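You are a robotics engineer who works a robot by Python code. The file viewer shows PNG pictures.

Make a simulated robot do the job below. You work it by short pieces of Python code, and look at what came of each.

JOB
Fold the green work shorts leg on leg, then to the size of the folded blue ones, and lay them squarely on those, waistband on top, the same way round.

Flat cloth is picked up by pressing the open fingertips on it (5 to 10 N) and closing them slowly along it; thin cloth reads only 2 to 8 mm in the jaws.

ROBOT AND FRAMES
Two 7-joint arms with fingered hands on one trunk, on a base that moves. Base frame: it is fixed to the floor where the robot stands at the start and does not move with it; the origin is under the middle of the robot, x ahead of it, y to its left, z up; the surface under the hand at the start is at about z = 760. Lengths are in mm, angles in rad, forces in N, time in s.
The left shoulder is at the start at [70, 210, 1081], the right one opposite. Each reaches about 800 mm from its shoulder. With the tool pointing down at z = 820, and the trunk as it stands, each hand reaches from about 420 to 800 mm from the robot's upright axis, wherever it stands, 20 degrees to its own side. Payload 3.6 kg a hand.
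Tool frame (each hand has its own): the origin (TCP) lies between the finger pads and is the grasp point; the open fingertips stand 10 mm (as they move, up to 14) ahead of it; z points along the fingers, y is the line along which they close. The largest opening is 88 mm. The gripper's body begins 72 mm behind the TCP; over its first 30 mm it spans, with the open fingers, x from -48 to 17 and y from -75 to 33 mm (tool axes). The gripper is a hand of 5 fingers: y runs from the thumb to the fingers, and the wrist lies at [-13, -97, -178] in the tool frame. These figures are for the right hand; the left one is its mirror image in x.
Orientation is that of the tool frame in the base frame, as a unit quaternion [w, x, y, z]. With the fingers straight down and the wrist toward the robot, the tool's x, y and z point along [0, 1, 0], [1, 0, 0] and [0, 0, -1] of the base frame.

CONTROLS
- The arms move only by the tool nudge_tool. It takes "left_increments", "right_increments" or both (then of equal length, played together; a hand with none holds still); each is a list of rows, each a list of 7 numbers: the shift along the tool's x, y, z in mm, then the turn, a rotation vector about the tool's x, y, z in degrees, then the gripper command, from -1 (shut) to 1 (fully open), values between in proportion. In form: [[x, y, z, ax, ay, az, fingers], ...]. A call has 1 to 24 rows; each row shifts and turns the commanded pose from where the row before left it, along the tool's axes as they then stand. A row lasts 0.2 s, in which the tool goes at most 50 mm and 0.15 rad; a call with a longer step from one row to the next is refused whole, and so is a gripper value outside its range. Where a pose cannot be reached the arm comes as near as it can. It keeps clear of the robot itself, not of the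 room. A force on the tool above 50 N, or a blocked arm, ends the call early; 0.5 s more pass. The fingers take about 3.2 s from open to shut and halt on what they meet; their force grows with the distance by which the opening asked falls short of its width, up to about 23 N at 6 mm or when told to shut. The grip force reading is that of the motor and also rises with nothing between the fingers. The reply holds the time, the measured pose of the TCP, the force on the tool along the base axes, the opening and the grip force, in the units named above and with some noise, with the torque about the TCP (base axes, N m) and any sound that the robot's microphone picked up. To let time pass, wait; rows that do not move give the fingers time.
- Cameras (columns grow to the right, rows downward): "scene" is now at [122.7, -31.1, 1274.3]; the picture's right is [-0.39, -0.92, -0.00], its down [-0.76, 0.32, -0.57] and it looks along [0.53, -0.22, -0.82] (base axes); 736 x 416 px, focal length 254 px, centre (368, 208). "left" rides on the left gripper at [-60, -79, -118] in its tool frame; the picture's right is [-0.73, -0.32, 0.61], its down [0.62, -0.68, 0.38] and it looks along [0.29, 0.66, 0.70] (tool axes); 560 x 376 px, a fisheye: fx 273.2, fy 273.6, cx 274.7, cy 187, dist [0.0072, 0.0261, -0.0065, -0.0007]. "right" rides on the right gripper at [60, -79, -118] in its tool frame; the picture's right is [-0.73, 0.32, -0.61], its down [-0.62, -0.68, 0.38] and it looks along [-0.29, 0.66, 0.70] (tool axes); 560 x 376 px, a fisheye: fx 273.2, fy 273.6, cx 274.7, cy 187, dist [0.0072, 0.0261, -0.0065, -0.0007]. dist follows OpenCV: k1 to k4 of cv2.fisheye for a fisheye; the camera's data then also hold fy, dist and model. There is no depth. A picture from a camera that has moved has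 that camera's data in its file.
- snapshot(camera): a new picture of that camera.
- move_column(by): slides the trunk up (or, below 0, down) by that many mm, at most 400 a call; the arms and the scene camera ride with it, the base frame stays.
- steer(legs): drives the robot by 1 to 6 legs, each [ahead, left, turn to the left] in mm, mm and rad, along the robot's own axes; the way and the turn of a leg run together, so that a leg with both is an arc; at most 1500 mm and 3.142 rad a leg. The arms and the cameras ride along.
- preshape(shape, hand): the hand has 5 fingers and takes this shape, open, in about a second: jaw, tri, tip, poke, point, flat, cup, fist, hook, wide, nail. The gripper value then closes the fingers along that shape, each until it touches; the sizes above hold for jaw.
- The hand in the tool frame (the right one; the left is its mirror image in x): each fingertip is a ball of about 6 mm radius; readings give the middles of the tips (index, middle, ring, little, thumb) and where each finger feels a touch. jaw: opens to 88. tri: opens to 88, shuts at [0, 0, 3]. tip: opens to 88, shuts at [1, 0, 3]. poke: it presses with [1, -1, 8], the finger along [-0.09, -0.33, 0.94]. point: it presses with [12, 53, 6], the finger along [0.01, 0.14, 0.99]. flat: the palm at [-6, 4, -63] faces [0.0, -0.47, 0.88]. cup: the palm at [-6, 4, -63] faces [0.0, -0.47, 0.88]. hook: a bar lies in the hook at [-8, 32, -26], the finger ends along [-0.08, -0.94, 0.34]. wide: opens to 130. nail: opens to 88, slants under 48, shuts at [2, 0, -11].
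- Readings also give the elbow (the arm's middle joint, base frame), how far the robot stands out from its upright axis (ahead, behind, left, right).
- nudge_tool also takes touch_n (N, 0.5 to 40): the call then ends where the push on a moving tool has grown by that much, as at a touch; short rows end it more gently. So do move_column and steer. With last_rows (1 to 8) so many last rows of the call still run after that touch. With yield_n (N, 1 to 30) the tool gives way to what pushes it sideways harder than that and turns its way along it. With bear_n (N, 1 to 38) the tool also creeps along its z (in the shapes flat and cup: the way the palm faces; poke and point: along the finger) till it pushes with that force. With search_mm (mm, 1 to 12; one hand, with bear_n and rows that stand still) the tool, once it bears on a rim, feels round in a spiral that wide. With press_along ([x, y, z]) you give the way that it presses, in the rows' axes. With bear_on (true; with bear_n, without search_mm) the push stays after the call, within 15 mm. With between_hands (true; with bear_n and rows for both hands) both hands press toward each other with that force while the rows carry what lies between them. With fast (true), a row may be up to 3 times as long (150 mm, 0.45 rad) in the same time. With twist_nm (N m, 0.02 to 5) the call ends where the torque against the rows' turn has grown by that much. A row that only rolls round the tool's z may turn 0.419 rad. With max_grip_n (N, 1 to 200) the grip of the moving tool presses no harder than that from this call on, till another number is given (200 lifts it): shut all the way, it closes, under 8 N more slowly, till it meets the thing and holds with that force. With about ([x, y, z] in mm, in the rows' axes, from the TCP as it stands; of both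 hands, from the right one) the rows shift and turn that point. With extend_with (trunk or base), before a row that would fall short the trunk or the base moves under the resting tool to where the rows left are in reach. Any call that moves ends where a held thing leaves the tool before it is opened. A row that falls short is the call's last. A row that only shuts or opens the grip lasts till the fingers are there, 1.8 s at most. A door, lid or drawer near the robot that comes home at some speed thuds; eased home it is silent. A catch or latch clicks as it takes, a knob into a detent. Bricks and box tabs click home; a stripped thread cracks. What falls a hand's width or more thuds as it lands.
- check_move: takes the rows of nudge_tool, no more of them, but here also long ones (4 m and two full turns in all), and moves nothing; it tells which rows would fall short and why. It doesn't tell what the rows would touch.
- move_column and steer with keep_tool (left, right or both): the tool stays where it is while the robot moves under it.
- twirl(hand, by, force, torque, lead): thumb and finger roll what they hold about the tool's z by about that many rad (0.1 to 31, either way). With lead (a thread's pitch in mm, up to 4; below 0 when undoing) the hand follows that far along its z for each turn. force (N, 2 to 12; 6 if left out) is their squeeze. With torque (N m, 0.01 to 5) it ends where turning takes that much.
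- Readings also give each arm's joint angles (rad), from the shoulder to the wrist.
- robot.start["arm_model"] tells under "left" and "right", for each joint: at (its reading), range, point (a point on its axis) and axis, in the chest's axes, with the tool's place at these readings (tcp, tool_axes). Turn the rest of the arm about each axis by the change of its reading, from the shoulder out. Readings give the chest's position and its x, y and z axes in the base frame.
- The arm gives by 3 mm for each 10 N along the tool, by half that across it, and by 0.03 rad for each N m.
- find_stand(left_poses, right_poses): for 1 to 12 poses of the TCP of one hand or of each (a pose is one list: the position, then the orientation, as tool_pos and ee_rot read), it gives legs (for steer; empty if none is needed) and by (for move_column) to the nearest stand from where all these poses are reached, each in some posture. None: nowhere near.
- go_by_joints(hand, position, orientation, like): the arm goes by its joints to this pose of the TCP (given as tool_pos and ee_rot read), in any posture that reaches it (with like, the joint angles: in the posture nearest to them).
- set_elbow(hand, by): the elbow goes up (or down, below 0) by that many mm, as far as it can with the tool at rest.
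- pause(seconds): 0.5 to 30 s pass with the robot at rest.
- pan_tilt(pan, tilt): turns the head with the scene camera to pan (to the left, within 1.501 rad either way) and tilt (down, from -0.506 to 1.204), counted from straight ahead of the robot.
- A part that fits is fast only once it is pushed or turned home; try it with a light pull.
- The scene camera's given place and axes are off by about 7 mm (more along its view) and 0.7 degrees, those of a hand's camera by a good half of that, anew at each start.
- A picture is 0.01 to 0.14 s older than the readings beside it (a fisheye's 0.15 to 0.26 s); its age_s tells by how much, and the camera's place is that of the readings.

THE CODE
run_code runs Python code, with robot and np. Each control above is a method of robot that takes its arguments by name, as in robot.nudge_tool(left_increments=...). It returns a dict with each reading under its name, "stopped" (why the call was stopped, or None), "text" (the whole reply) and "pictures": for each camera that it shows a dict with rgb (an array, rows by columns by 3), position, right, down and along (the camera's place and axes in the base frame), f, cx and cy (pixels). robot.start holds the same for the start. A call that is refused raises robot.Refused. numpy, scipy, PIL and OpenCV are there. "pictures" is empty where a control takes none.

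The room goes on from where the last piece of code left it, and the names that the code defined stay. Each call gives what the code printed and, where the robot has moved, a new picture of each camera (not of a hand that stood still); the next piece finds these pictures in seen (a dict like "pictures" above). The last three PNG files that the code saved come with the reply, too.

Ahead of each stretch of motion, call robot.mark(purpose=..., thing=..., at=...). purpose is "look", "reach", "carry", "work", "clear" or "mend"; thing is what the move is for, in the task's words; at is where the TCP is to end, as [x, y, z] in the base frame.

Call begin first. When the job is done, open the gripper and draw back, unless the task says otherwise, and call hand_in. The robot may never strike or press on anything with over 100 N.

Request:
begin()

```text
The code runs in /workdir/runs/start0.
t: 0.0
left_tool_pos: [473.4, 23.2, 1061.9]
left_ee_rot: [-0.001, 0.706, 0.708, 0.0]
left_ft_force: [0.0, 0.0, 0.0]
left_ft_torque: [0.0, 0.0, 0.0]
left_grip_width: 87.8
left_grip_force: 0.1
left_shape: jaw
left_fingertips: [[-4.9, 49.1, 2.1], [8.1, 49.7, 2.7], [22.6, 50.8, -0.2], [35.9, 47.9, -15.1], [0.2, -50.2, 1.3]]
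left_joint angles: [2.442, 0.393, -2.004, 1.944, 1.648, -1.178, 1.491]
left_elbow: [268.0, 303.0, 1298.0]
right_tool_pos: [359.8, -376.2, 1039.6]
right_ee_rot: [-0.001, 0.707, 0.707, 0.0]
right_ft_force: [0.0, 0.0, 0.0]
right_ft_torque: [0.0, 0.0, 0.0]
right_grip_width: 87.8
right_grip_force: 0.1
right_shape: jaw
right_fingertips: [[4.5, 49.6, 2.0], [-9.1, 50.1, 3.2], [-23.6, 50.2, 0.2], [-35.7, 48.0, -16.2], [-0.3, -50.0, 1.5]]
right_joint angles: [0.628, 2.297, -0.466, 2.311, 1.936, -0.785, 0.414]
right_elbow: [-23.0, -449.0, 1253.0]
trunk travel left (down, up): [-617.0, 323.0]
robot x, y, heading: [-1.4, 0.1, 0.002]
stands out: [540.0, 270.0, 370.0, 520.0]
chest position: [1.7, -1.2, 1080.9]
chest axes: [[1.0, 0.0, -0.0016], [0.0, 1.0, 0.0011], [0.0016, -0.0011, 1.0]]
head pan, tilt: [-0.398, 0.962]
at 0 s; pictures: scene, right, left
```

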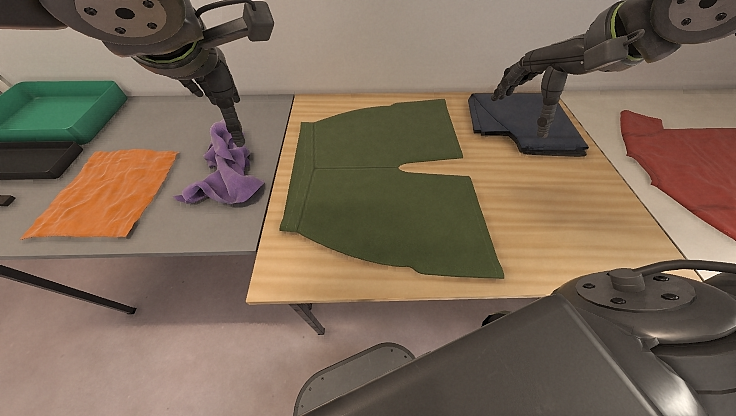

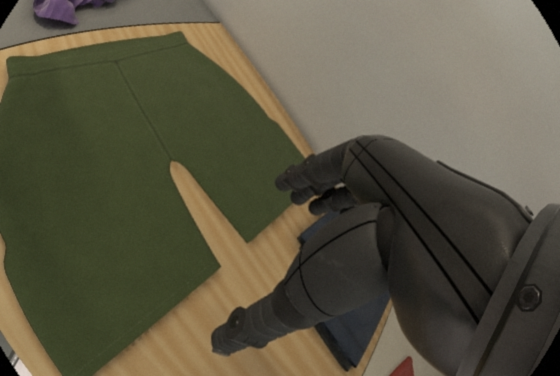

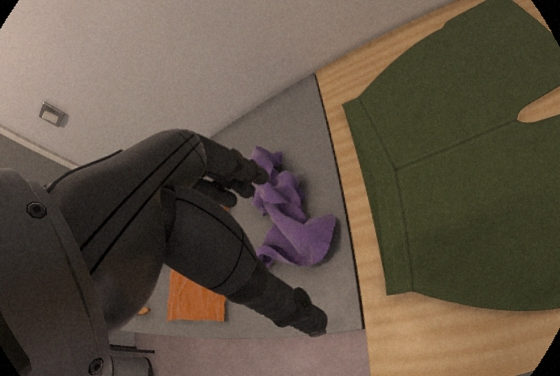

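```python
import numpy as np, cv2
from PIL import Image
print(robot.start.keys())
P=robot.start['pictures']
for k,v in P.items():
    print(k,{a:(b if a!='rgb' else b.shape) for a,b in v.items()})
def up(img,box,s,name):
    x0,y0,x1,y1=box
    im=Image.fromarray(img[y0:y1,x0:x1]).resize(((x1-x0)*s,(y1-y0)*s),Image.LANCZOS); im.save(name)
up(P['scene']['rgb'],(230,60,700,320),3,'a.png')
up(P['scene']['rgb'],(450,70,610,170),8,'b.png')
print(robot.start['arm_model'])
```

```text
dict_keys(['stopped', 'text', 't', 'left_tool_pos', 'left_ee_rot', 'left_ft_force', 'left_ft_torque', 'left_grip_width', 'left_grip_force', 'left_shape', 'left_fingertips', 'left_joint angles', 'left_elbow', 'right_tool_pos', 'right_ee_rot', 'right_ft_force', 'right_ft_torque', 'right_grip_width', 'right_grip_force', 'right_shape', 'right_fingertips', 'right_joint angles', 'right_elbow', 'trunk travel left (down, up)', 'robot x, y, heading', 'stands out', 'chest position', 'chest axes', 'head pan, tilt', 'pictures', 'arm_model'])
scene {'position': array([ 122.7,  -31.1, 1274.3]), 'right': array([-3.877e-01, -9.218e-01, -4.000e-04]), 'down': array([-0.757 ,  0.3186, -0.5705]), 'along': array([ 0.526 , -0.2209, -0.8213]), 'f': 254.3, 'cx': 368.0, 'cy': 208.0, 'age_s': 0.046, 'rgb': (416, 736, 3)}
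right {'position': array([ 281., -316., 1158.]), 'right': array([ 0.324 , -0.7248,  0.6081]), 'down': array([-0.6815, -0.6245, -0.3814]), 'along': array([ 0.6562, -0.2909, -0.6963]), 'f': 273.2, 'cx': 274.7, 'cy': 187.0, 'fy': 273.6, 'dist': array([ 0.0072,  0.0261, -0.0065, -0.0007]), 'model': 'fisheye', 'age_s': 0.23, 'rgb': (376, 560, 3)}
left {'position': array([ 394. ,  -37. , 1179.2]), 'right': array([-0.3225, -0.7274, -0.6057]), 'down': array([-0.6829,  0.6219, -0.3832]), 'along': array([ 0.6555,  0.2899, -0.6973]), 'f': 273.2, 'cx': 274.7, 'cy': 187.0, 'fy': 273.6, 'dist': array([ 0.0072,  0.0261, -0.0065, -0.0007]), 'model': 'fisheye', 'age_s': 0.18, 'rgb': (376, 560, 3)}
{'left': {'at': [2.44189, 0.3934, -2.00364, 1.94447, 1.64794, -1.17757, 1.49103], 'range': [[-1.15192, 2.96706], [-0.40143, 2.56563], [-2.56563, 2.56563], [0.03491, 2.51327], [-2.86234, 2.86234], [-1.41372, 1.41372], [-3.00197, 3.00197]], 'point': [[68.3, 143.5, 0.1], [68.3, 211.5, 0.0], [122.9, 246.8, 65.1], [266.3, 304.9, 216.9], [315.2, 220.6, 211.8], [372.8, 38.2, 160.3], [406.0, 38.2, 116.4]], 'axis': [[0.0, -1.0, 0.0011], [-0.766, 0.0007, 0.6428], [-0.5937, -0.3841, -0.7071], [0.592, 0.3867, -0.7071], [-0.2907, 0.9208, 0.2601], [-0.7951, -0.0812, -0.601], [-0.603, 0.0003, 0.7977]], 'slides': [False, False, False, False, False, False, False], 'tcp': [470.0, 25.5, -17.4], 'tool_axes': [[-0.0011, 1.0, -0.0012], [1.0, 0.0011, 0.0015], [0.0015, -0.0012, -1.0]]}, 'right': {'at': [0.62919, 2.29598, -0.4667, 2.31099, 1.93574, -0.78575, 0.41382], 'range': [[-1.15192, 2.96706], [-0.40143, 2.56563], [-2.56563, 2.56563], [0.03491, 2.51327], [-2.86234, 2.86234], [-1.41372, 1.41372], [-3.00197, 3.00197]], 'point': [[68.3, -141.2, 0.4], [68.3, -209.1, 0.5], [32.3, -277.9, 49.9], [-25.0, -447.2, 172.5],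 [72.6, -442.6, 172.9], [259.3, -386.4, 138.5], [292.5, -386.4, 94.6]], 'axis': [[0.0, -1.0, 0.0011], [-0.8076, -0.0006, -0.5897], [-0.3912, -0.7477, 0.5365], [-0.0307, 0.5932, 0.8044], [0.9429, 0.2841, -0.1736], [0.3207, -0.9153, 0.2436], [0.6031, -0.001, -0.7976]], 'slides': [False, False, False, False, False, False, False], 'tcp': [356.5, -374.0, -39.2], 'tool_axes': [[0.0001, 1.0, -0.0012], [1.0, -0.0001, 0.0016], [0.0016, -0.0012, -1.0]]}}
at 0 s; pictures: a.png, b.png
```

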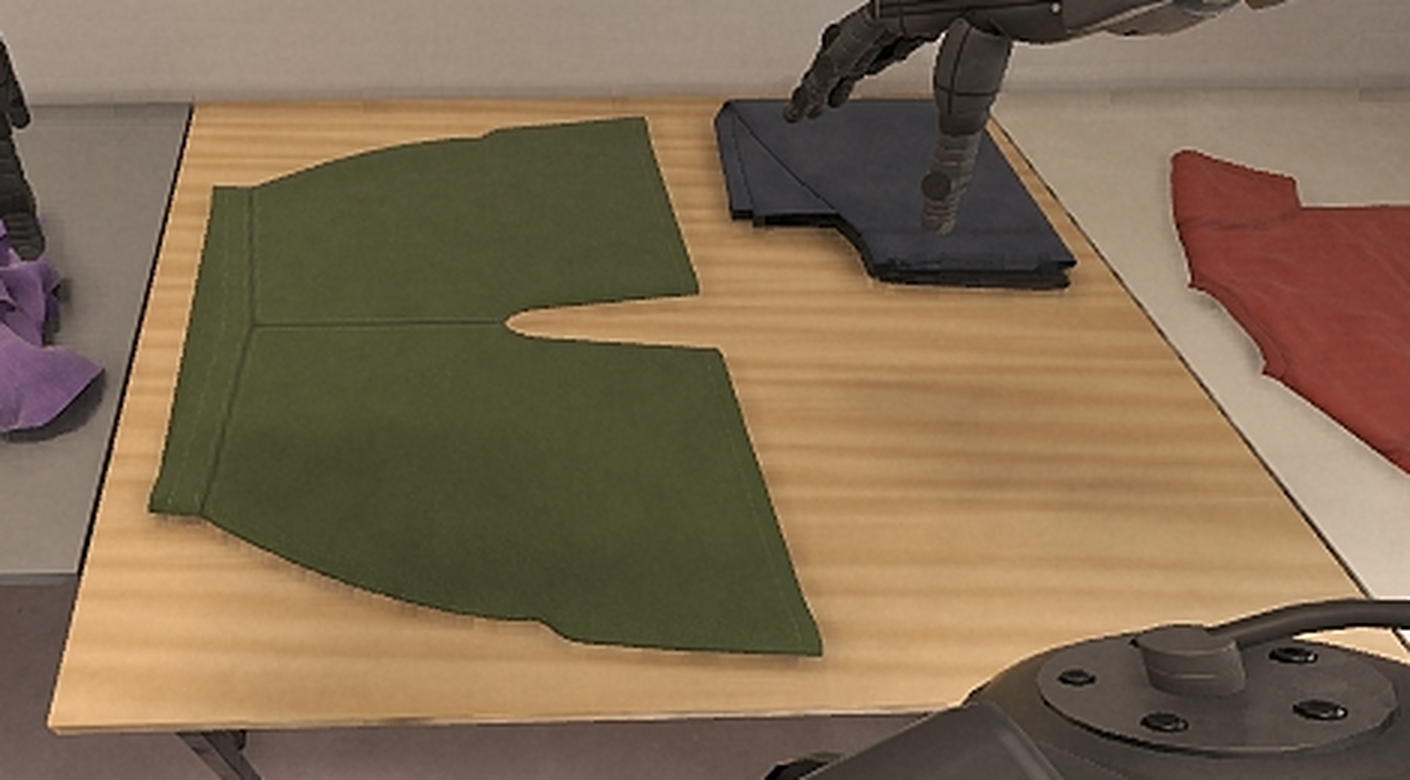

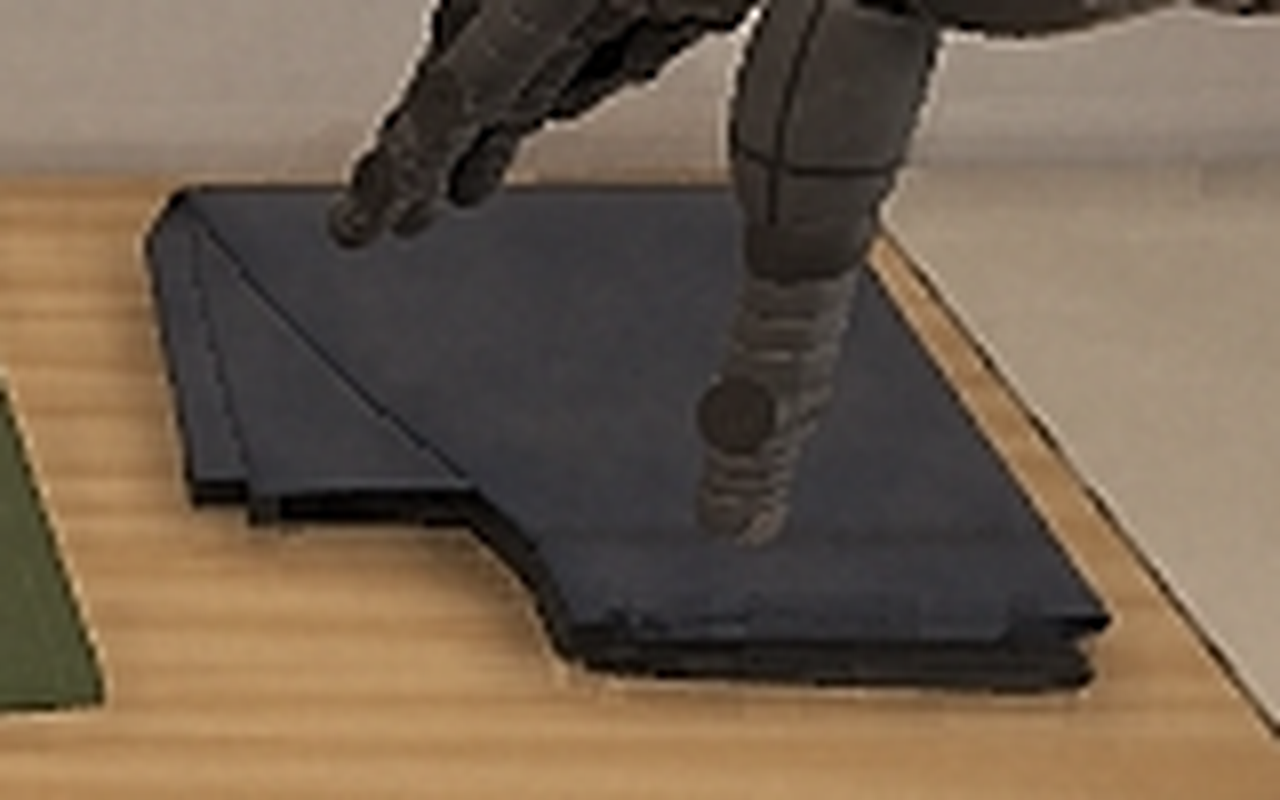

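```python
def proj(cam,pts):
    pts=np.asarray(pts,float); d=pts-cam['position']
    X=d@cam['right'];Y=d@cam['down'];Z=d@cam['along']
    if cam.get('model')=='fisheye':
        r=np.hypot(X,Y); th=np.arctan2(r,Z); k=cam['dist']
        td=th*(1+k[0]*th**2+k[1]*th**4+k[2]*th**6+k[3]*th**8)
        s=td/np.maximum(r,1e-9)
        u=cam['f']*X*s+cam['cx']; v=cam['fy']*Y*s+cam['cy']
        u=np.where(th>1.4,-1000,u)
    else:
        Zs=np.where(Z>1,Z,1e-3)
        u=cam['f']*X/Zs+cam['cx']; v=cam['f']*Y/Zs+cam['cy']
    return np.stack([u,v],-1)
def ray(cam,u,v):
    if cam.get('model')=='fisheye':
        a=(u-cam['cx'])/cam['f']; b=(v-cam['cy'])/cam['fy']; td=np.hypot(a,b); k=cam['dist']; th=td
        for _ in range(20):
            th=td/(1+k[0]*th**2+k[1]*th**4+k[2]*th**6+k[3]*th**8)
        s=np.sin(th)/max(td,1e-9); d=a*s*cam['right']+b*s*cam['down']+np.cos(th)*cam['along']
    else:
        d=(u-cam['cx'])/cam['f']*cam['right']+(v-cam['cy'])/cam['f']*cam['down']+cam['along']
    return d/np.linalg.norm(d)
def hit(cam,u,v,z=760):
    d=ray(cam,u,v); return cam['position']+d*(z-cam['position'][2])/d[2]
def ortho(cam,z=760,xr=(50,1000),yr=(-900,200),s=1.0,name=None,grid=100,gain=1.0,marks=()):
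    # picture up = +x, picture left = +y
    xs=np.arange(xr[1],xr[0],-1/s); ys=np.arange(yr[1],yr[0],-1/s)
    Xg,Yg=np.meshgrid(xs,ys,indexing='ij')
    uv=proj(cam,np.stack([Xg,Yg,np.full_like(Xg,z)],-1)).astype(np.float32)
    im=cv2.remap(cam['rgb'],uv[...,0],uv[...,1],cv2.INTER_CUBIC)
    im=np.clip(im.astype(float)*gain,0,255).astype(np.uint8).copy()
    if grid:
        ov=im.copy()
        for x in range(int(np.ceil(xr[0]/grid))*grid,xr[1],grid):
            r=int((xr[1]-x)*s); cv2.line(ov,(0,r),(im.shape[1],r),(255,255,255),1); cv2.putText(im,str(x),(2,r-2),0,0.45,(255,255,0),1);cv2.putText(ov,str(x),(2,r-2),0,0.45,(255,255,0),1)
        for y in range(int(np.ceil(yr[0]/grid))*grid,yr[1],grid):
            c=int((yr[1]-y)*s); cv2.line(ov,(c,0),(c,im.shape[0]),(255,255,255),1); cv2.putText(im,str(y),(c+2,12),0,0.45,(255,255,0),1);cv2.putText(ov,str(y),(c+2,12),0,0.45,(255,255,0),1)
        im=cv2.addWeighted(ov,0.3,im,0.7,0)
    for m in marks:
        cv2.circle(im,(int((yr[1]-m[1])*s),int((xr[1]-m[0])*s)),3,(255,0,0),-1)
    if name: Image.fromarray(im).save(name)
    return im
ortho(P['scene'],name='a.png');ortho(P['right'],name='b.png');ortho(P['left'],name='c.png');
```

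```text
at 0 s; pictures: a.png, b.png, c.png
```

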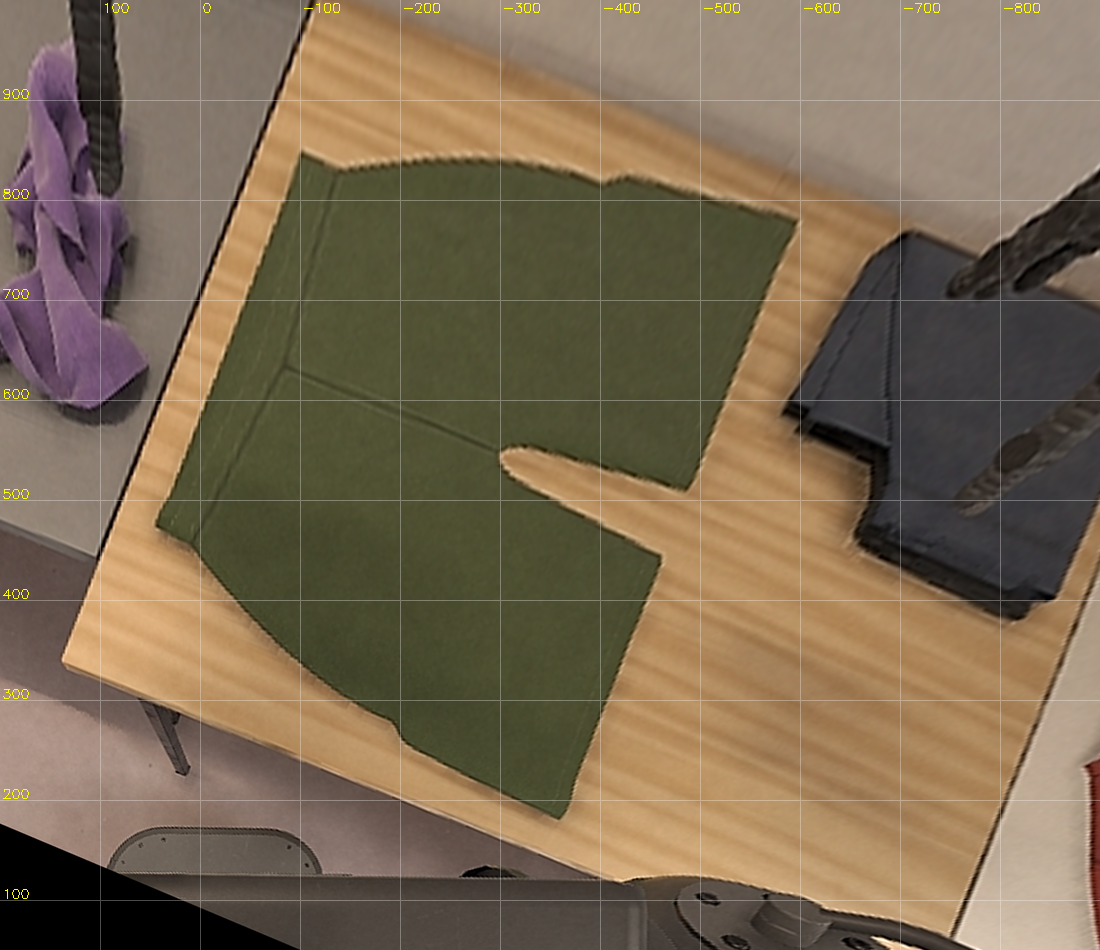

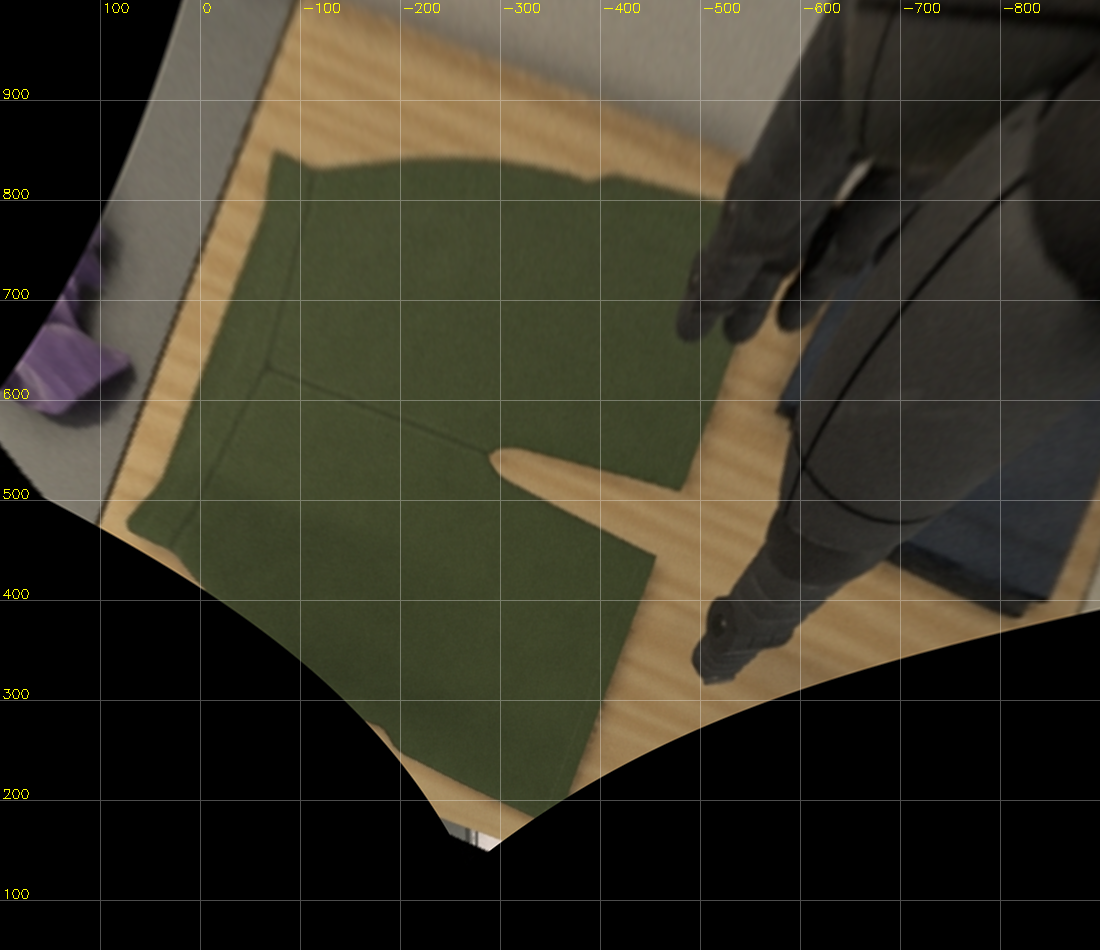

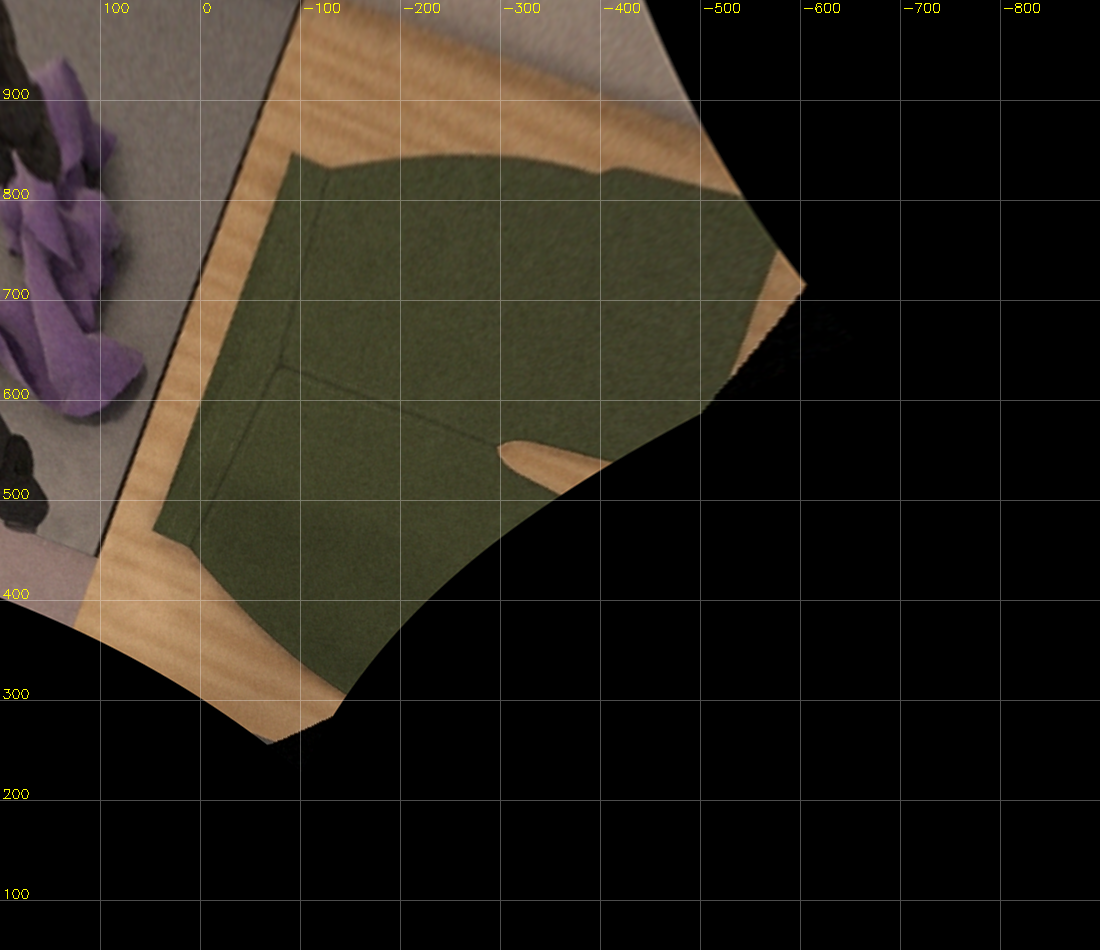

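```python
S=P['scene']
for n,(u,v) in dict(tabNL=(246,303),tabN2=(545,296),tabFL=(294.5,94.5),tabFR=(560,93),tabR=(684,258),
   wFar=(301,122),wNear=(279.7,230),hemFarOut=(444.7,99),hemFarIn=(462.5,157.7),hemNearIn=(469.7,176.5),hemNearOut=(504,278.3),crotch=(398,167.7),seamTop=(314,168.3)).items():
    print(n,hit(S,u-0.5+0.17,v-0.5+0.17).round())
TH=np.radians(-21.3)
U=np.array([np.cos(TH),np.sin(TH),0]);V=np.array([-np.sin(TH),np.cos(TH),0]);Z=np.array([0,0,1.])
RT=np.stack([U,V,Z],1)
def tb(p): return RT@np.asarray(p,float)   # table->base
def bt(p): return RT.T@np.asarray(p,float)
def camT(c):
    d=dict(c)
    for k in ('position','right','down','along'): d[k]=bt(c[k])
    return d
ortho(camT(S),xr=(200,1100),yr=(-800,350),s=1.2,name='a.png');
ortho(camT(S),z=780,xr=(580,1050),yr=(-780,-260),s=2.2,name='b.png',gain=1.8,grid=50);
up(np.clip(P['right']['rgb']*1.8,0,255).astype(np.uint8),(270,180,430,376),5,'c.png')
```

```text
tabNL [337. 139. 760.]
tabN2 [ 121. -411.  760.]
tabFL [1011. -118.  760.]
tabFR [  650. -1000.   760.]
tabR [  66. -749.  760.]
wFar [ 849. -101.  760.]
wNear [475.  44. 760.]
hemFarOut [ 779. -598.  760.]
hemFarIn [ 510. -486.  760.]
hemNearIn [ 442. -462.  760.]
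hemNearOut [ 181. -360.  760.]
crotch [ 547. -298.  760.]
seamTop [635. -83. 760.]
at 0 s; pictures: a.png, b.png, c.png
```

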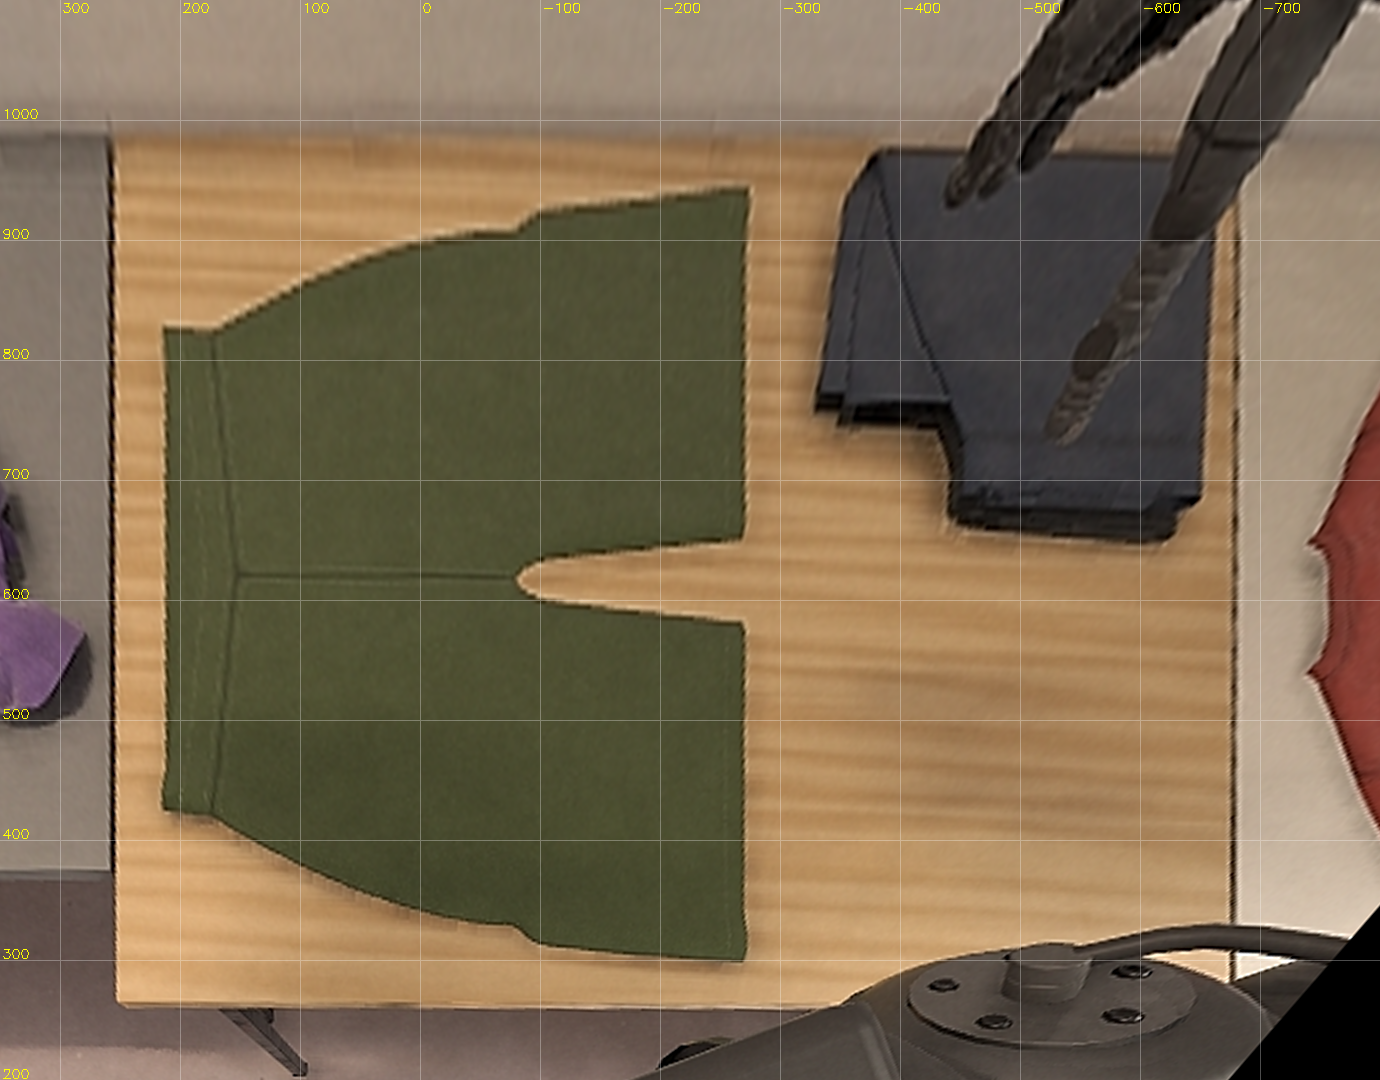

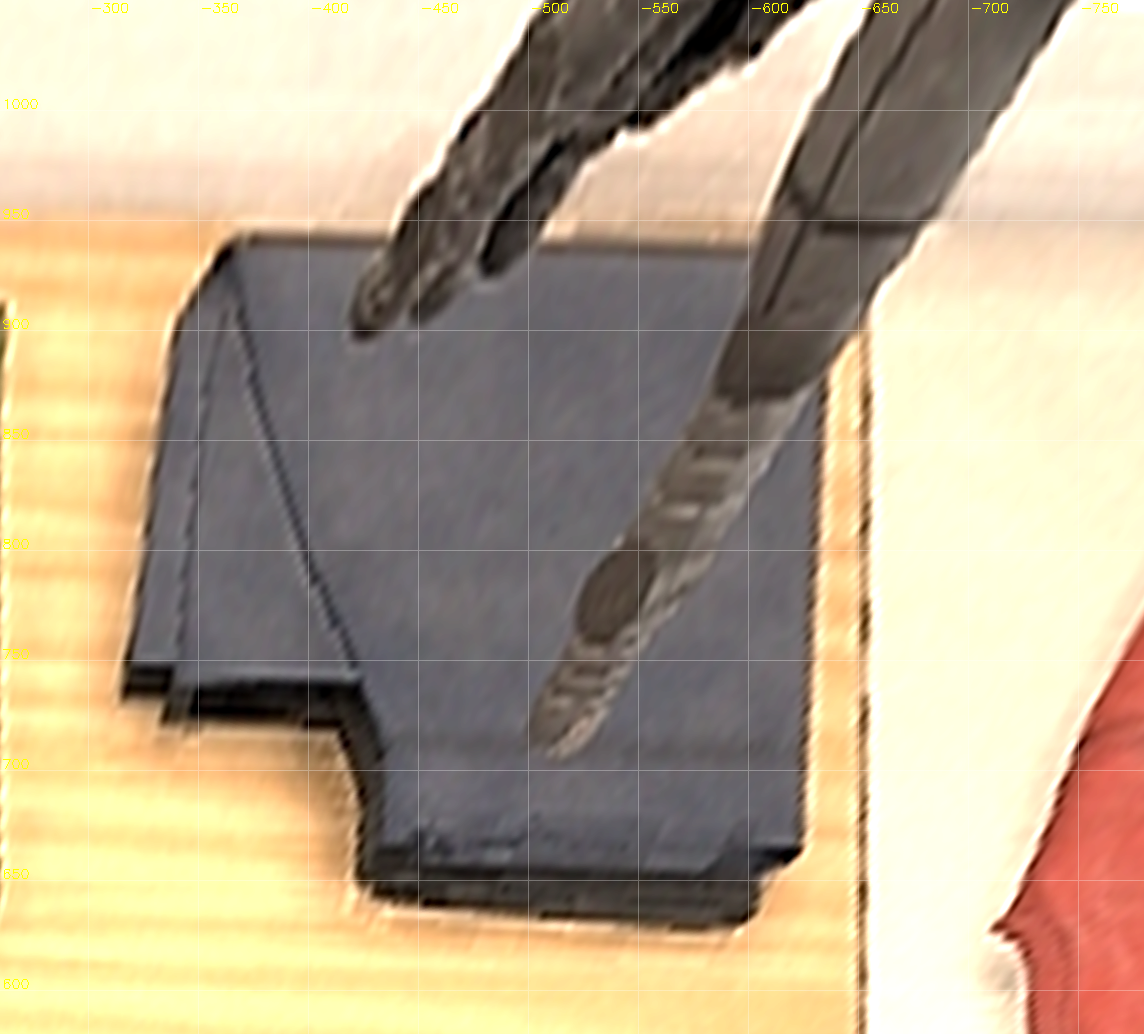

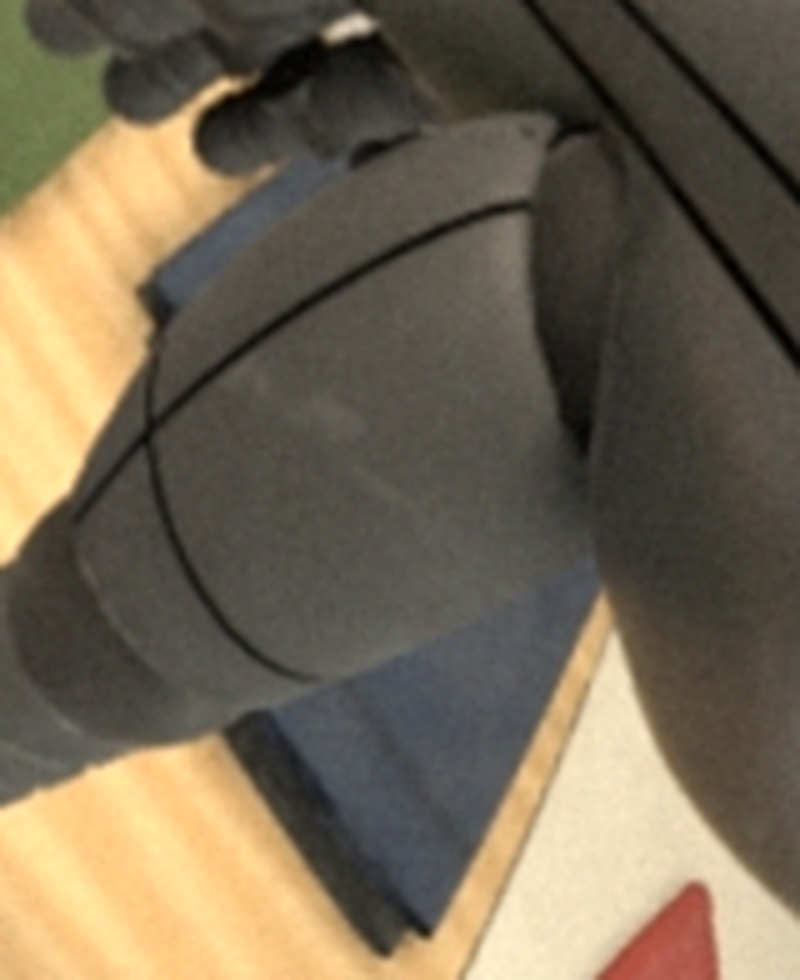

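```python
from scipy.spatial.transform import Rotation as Rot
from scipy.optimize import least_squares
AM=robot.start['arm_model']
def fk(h,q,full=False):
    m=AM[h]; R=np.eye(3); t=np.zeros(3); pts=[]
    for i in range(7):
        a=np.array(m['axis'][i]); a=a/np.linalg.norm(a); p=np.array(m['point'][i])
        pts.append(R@p+t)
        Ri=Rot.from_rotvec(a*(q[i]-m['at'][i])).as_matrix()
        t=R@(p-Ri@p)+t; R=R@Ri
    A=np.array(m['tool_axes']).T
    out=(R@np.array(m['tcp'])+t, R@A)
    return out+(np.array(pts),) if full else out
def q2R(q): return Rot.from_quat([q[1],q[2],q[3],q[0]]).as_matrix()
def R2q(R):
    x,y,z,w=Rot.from_matrix(R).as_quat(); return [float(w),float(x),float(y),float(z)]
R0=np.array([[0,1,0],[1,0,0],[0,0,-1.]]).T
def Rz(d): return Rot.from_euler('z',d,degrees=True).as_matrix()
def Ry(d): return Rot.from_euler('y',d,degrees=True).as_matrix()
def Rx(d): return Rot.from_euler('x',d,degrees=True).as_matrix()
def ik(h,p,R,q0=None,tries=1,margin=0.03):
    m=AM[h]; lo=np.array(m['range'])[:,0]+margin; hi=np.array(m['range'])[:,1]-margin
    best=None; rng=np.random.default_rng(0)
    for k in range(tries):
        s=np.array(q0 if q0 is not None else m['at']) if k==0 else rng.uniform(lo,hi)
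        s=np.clip(s,lo+1e-4,hi-1e-4)
        def f(q):
            pp,RR=fk(h,q); return np.r_[pp-p,200*Rot.from_matrix(RR@R.T).as_rotvec(),0.3*(q-s)]
        r=least_squares(f,s,bounds=(lo,hi),max_nfev=60)
        e=np.linalg.norm(r.fun[:6])
        if best is None or e<best[0]: best=(e,r.x)
        if e<1: break
    return best
for h in ('left','right'):
    p,R,pts=fk(h,AM[h]['at'],True); print(h,p,pts.round())
    print(np.linalg.norm(pts[3]-pts[1]),np.linalg.norm(pts[5]-pts[3]),R.T@(pts[5]-p),R.T@(pts[6]-p))
print(robot.start['text'])
for name,pos in dict(wFarL=('left',[810,190,765]),hemFarR=('right',[920,-250,765]),wNearL=('left',[445,190,765]),hemNearR=('right',[325,-250,765])).items():
    h,p=pos
    print(name,robot.find_stand(**{h+'_poses':[list(tb(p))+R2q(RT@R0)]})['text'])
```

```text
left [470.   25.5 -17.4] [[ 68. 144.   0.]
 [ 68. 212.   0.]
 [123. 247.  65.]
 [266. 305. 217.]
 [315. 221. 212.]
 [373.  38. 160.]
 [406.  38. 116.]]
308.1771730677014 292.7024085995877 [  12.59368  -96.91948 -177.86104] [  12.60984  -63.78533 -133.91124]
right [ 356.5 -374.   -39.2] [[  68. -141.    0.]
 [  68. -209.    0.]
 [  32. -278.   50.]
 [ -25. -447.  172.]
 [  73. -443.  173.]
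 [ 259. -386.  138.]
 [ 292. -386.   95.]]
308.1890653478803 292.7099759147269 [ -12.62296  -96.91444 -177.84064] [ -12.56696  -63.78468 -133.88752]
t: 0.0
left_tool_pos: [473.4, 23.2, 1061.9]
left_ee_rot: [-0.001, 0.706, 0.708, 0.0]
left_ft_force: [0.0, 0.0, 0.0]
left_ft_torque: [0.0, 0.0, 0.0]
left_grip_width: 87.8
left_grip_force: 0.1
left_shape: jaw
left_fingertips: [[-4.9, 49.1, 2.1], [8.1, 49.7, 2.7], [22.6, 50.8, -0.2], [35.9, 47.9, -15.1], [0.2, -50.2, 1.3]]
left_joint angles: [2.442, 0.393, -2.004, 1.944, 1.648, -1.178, 1.491]
left_elbow: [268.0, 303.0, 1298.0]
right_tool_pos: [359.8, -376.2, 1039.6]
right_ee_rot: [-0.001, 0.707, 0.707, 0.0]
right_ft_force: [0.0, 0.0, 0.0]
right_ft_torque: [0.0, 0.0, 0.0]
right_grip_width: 87.8
right_grip_force: 0.1
right_shape: jaw
right_fingertips: [[4.5, 49.6, 2.0], [-9.1, 50.1, 3.2], [-23.6, 50.2, 0.2], [-35.7, 48.0, -16.2], [-0.3, -50.0, 1.5]]
right_joint angles: [0.628, 2.297, -0.466, 2.311, 1.936, -0.785, 0.414]
right_elbow: [-23.0, -449.0, 1253.0]
trunk travel left (down, up): [-617.0, 323.0]
robot x, y, heading: [-1.4, 0.1, 0.002]
stands out: [540.0, 270.0, 370.0, 520.0]
chest position: [1.7, -1.2, 1080.9]
chest axes: [[1.0, 0.0, -0.0016], [0.0, 1.0, 0.0011], [0.0016, -0.0011, 1.0]]
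head pan, tilt: [-0.398, 0.962]
wFarL legs: [[150.0, -150.0, 0.0], [0.0, 0.0, -0.262]]
by: -100.0
hemFarR legs: [[150.0, -225.0, 0.0]]
by: 0.0
wNearL legs: []
by: 0.0
hemNearR legs: []
by: 100.0
at 0 s; pictures: scene
```

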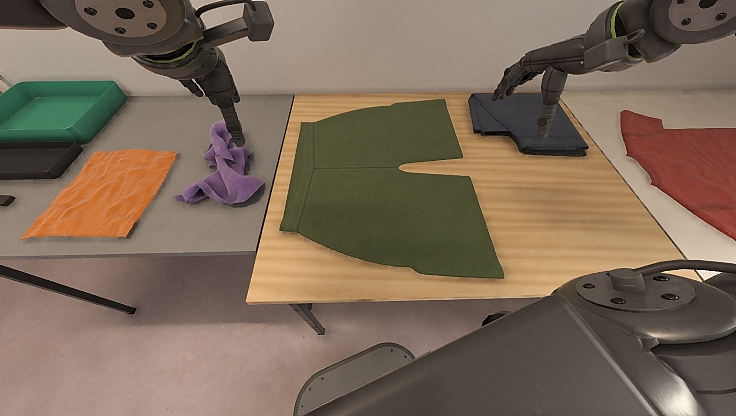

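```python
S=seen['scene']
up(np.clip(S['rgb']*1.5,0,255).astype(np.uint8),(240,280,560,416),4,'a.png')
ortho(camT(S),z=0,xr=(-200,700),yr=(-900,900),s=0.7,name='b.png',gain=1.4);
ortho(S,z=300,xr=(-100,500),yr=(-600,400),s=1.2,name='c.png',gain=1.4);
print(bt(S['position']))
```

```text
[ 125.61562689   15.5953288  1274.3       ]
at 0 s; pictures: a.png, b.png, c.png
```

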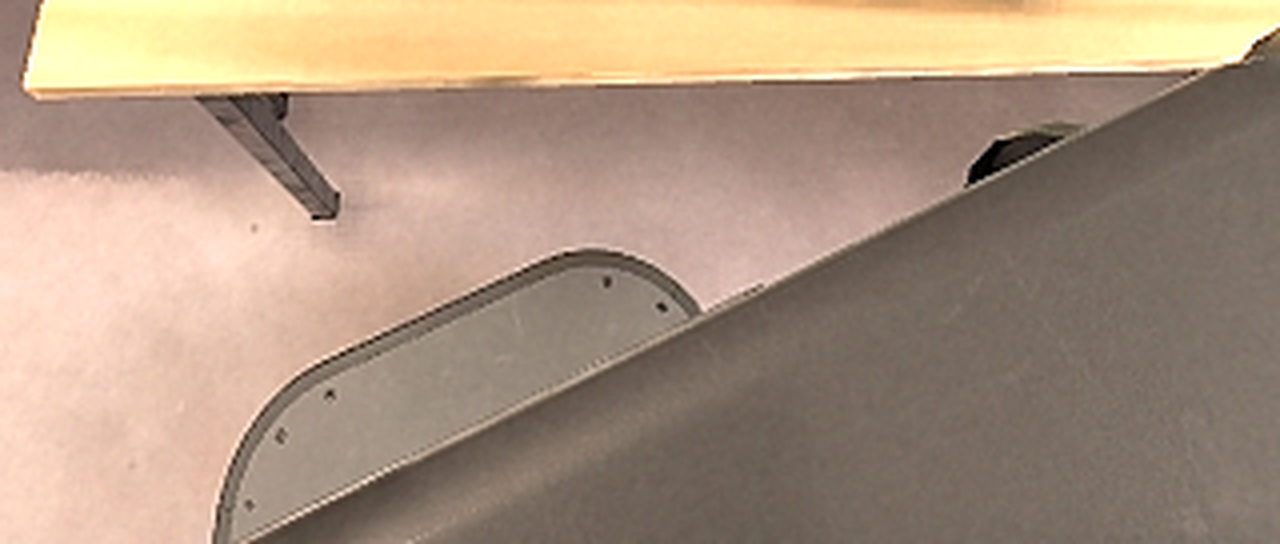

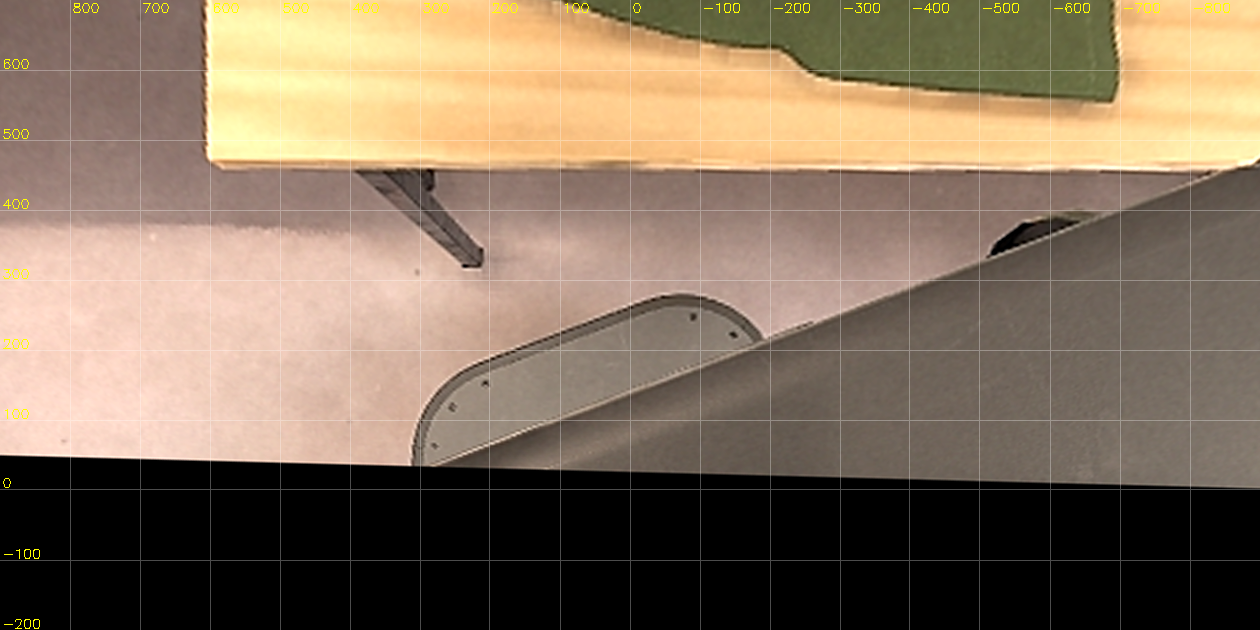

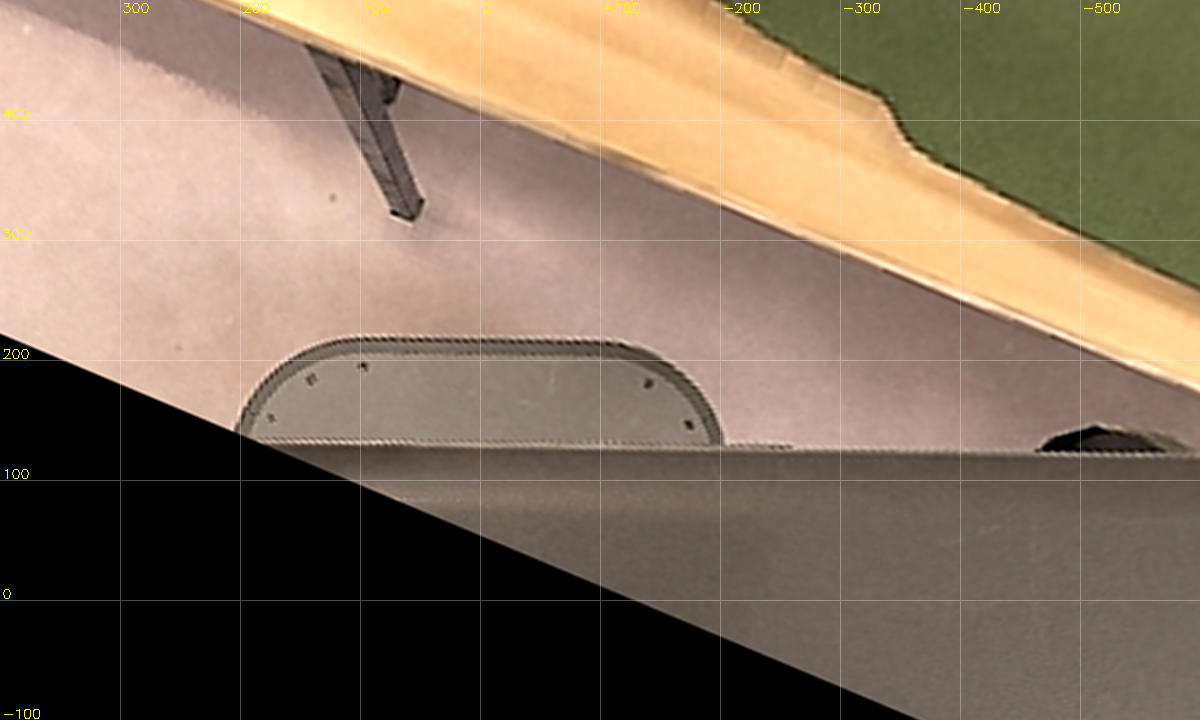

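```python
def ori(yaw=0,tilt=0,roll=0):
    # table-frame orientation: yaw about vertical, tilt>0 = fingers lean to tool +y side (forward), roll about tool y
    return Rz(yaw)@Ry(-tilt)@Rx(roll)@R0
def toChest(st,p,R):
    u,v,hd,cz=st; M=Rz(hd).T
    return M@(np.array(p,float)-np.array([u,v,cz])),M@R
def reach(h,st,p,R,q0=None,tries=4):
    pc,Rc=toChest(st,p,R)
    w=pc+Rc@np.array([12.6 if h=='left' else -12.6,-96.9,-177.9]); sh=np.array([68.3,210 if h=='left' else -210,0])
    e,q=ik(h,pc,Rc,q0,tries)
    return round(e,1),round(np.linalg.norm(w-sh)),q.round(2)
print(ori(0,30)[:,2])
for st in [(125,-90,15,1000),(125,-90,15,1081),(125,-90,21,1000),(140,-90,15,1000),(140,-90,21,1030)]:
    print(st,reach('left',st,[795,190,768],ori()),reach('right',st,[908,-248,768],ori()))
for st in [(125,-90,15,1081),(0,-90,15,1081),(-100,-90,15,1081),(-100,-90,15,1200),(0,-90,15,1200)]:
    print(st,reach('left',st,[480,190,775],ori(0,30)),reach('right',st,[360,-248,775],ori(0,30)))
print(robot.find_stand(right_poses=[list(tb([1300,-250,900]))+R2q(RT@R0)])['text'])
```

```text
[ 0.5        0.        -0.8660254]
(125, -90, 15, 1000) (np.float64(0.0), 569, array([ 1.65,  0.24, -2.01,  0.85,  1.65, -0.7 ,  0.44])) (np.float64(0.0), 569, array([ 1.3 ,  0.62, -1.14,  0.85,  0.93, -1.04,  0.51]))
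(125, -90, 15, 1081) (np.float64(0.0), 582, array([ 1.48,  0.17, -2.02,  0.69,  1.64, -0.59,  0.38])) (np.float64(0.0), 582, array([ 1.18,  0.54, -1.11,  0.69,  0.89, -0.87,  0.48]))
(125, -90, 21, 1000) (np.float64(0.0), 591, array([ 1.56,  0.  , -1.91,  0.54,  1.73, -0.76,  0.21])) (np.float64(0.0), 550, array([ 1.2 ,  0.81, -1.03,  1.02,  0.89, -1.09,  0.56]))
(140, -90, 15, 1000) (np.float64(0.0), 554, array([ 1.69,  0.29, -2.07,  0.99,  1.6 , -0.67,  0.54])) (np.float64(0.0), 554, array([ 1.26,  0.68, -1.12,  0.99,  0.89, -1.08,  0.58]))
(140, -90, 21, 1030) (np.float64(0.0), 580, array([ 1.56,  0.08, -1.98,  0.72,  1.66, -0.68,  0.36])) (np.float64(0.0), 539, array([ 1.1 ,  0.84, -0.99,  1.11,  0.84, -1.07,  0.62]))
(125, -90, 15, 1081) (np.float64(0.0), 273, array([ 1.59,  1.03, -2.54,  2.39, -0.56, -1.17,  2.07])) (np.float64(27.9), 209, array([-0.96,  0.88, -0.82,  2.48,  1.52,  1.38, -1.36]))
(0, -90, 15, 1081) (np.float64(0.0), 364, array([ 1.54,  0.83, -2.25,  2.03, -0.3 , -0.94,  2.05])) (np.float64(29.8), 212, array([-0.43,  1.06, -0.8 ,  2.48,  2.12,  1.38, -1.44]))
(-100, -90, 15, 1081) (np.float64(0.0), 449, array([ 1.45,  0.65, -2.07,  1.65, -0.16, -0.72,  1.96])) (np.float64(0.0), 261, array([ 0.  ,  1.18, -0.82,  2.44, -0.49, -1.33,  1.63]))
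(-100, -90, 15, 1200) (np.float64(0.0), 513, array([ 1.2 ,  0.49, -2.1 ,  1.29, -0.5 , -0.68,  2.29])) (np.float64(0.0), 361, array([-0.15,  0.93, -0.8 ,  2.05, -0.79, -1.09,  1.74]))
(0, -90, 15, 1200) (np.float64(0.0), 441, array([ 1.23,  0.68, -2.24,  1.69, -0.57, -0.94,  2.28])) (np.float64(0.0), 327, array([-0.2 ,  1.01, -1.09,  2.19, -1.  , -1.36,  1.9 ]))
legs: None
by: None
at 0 s; pictures: scene
```

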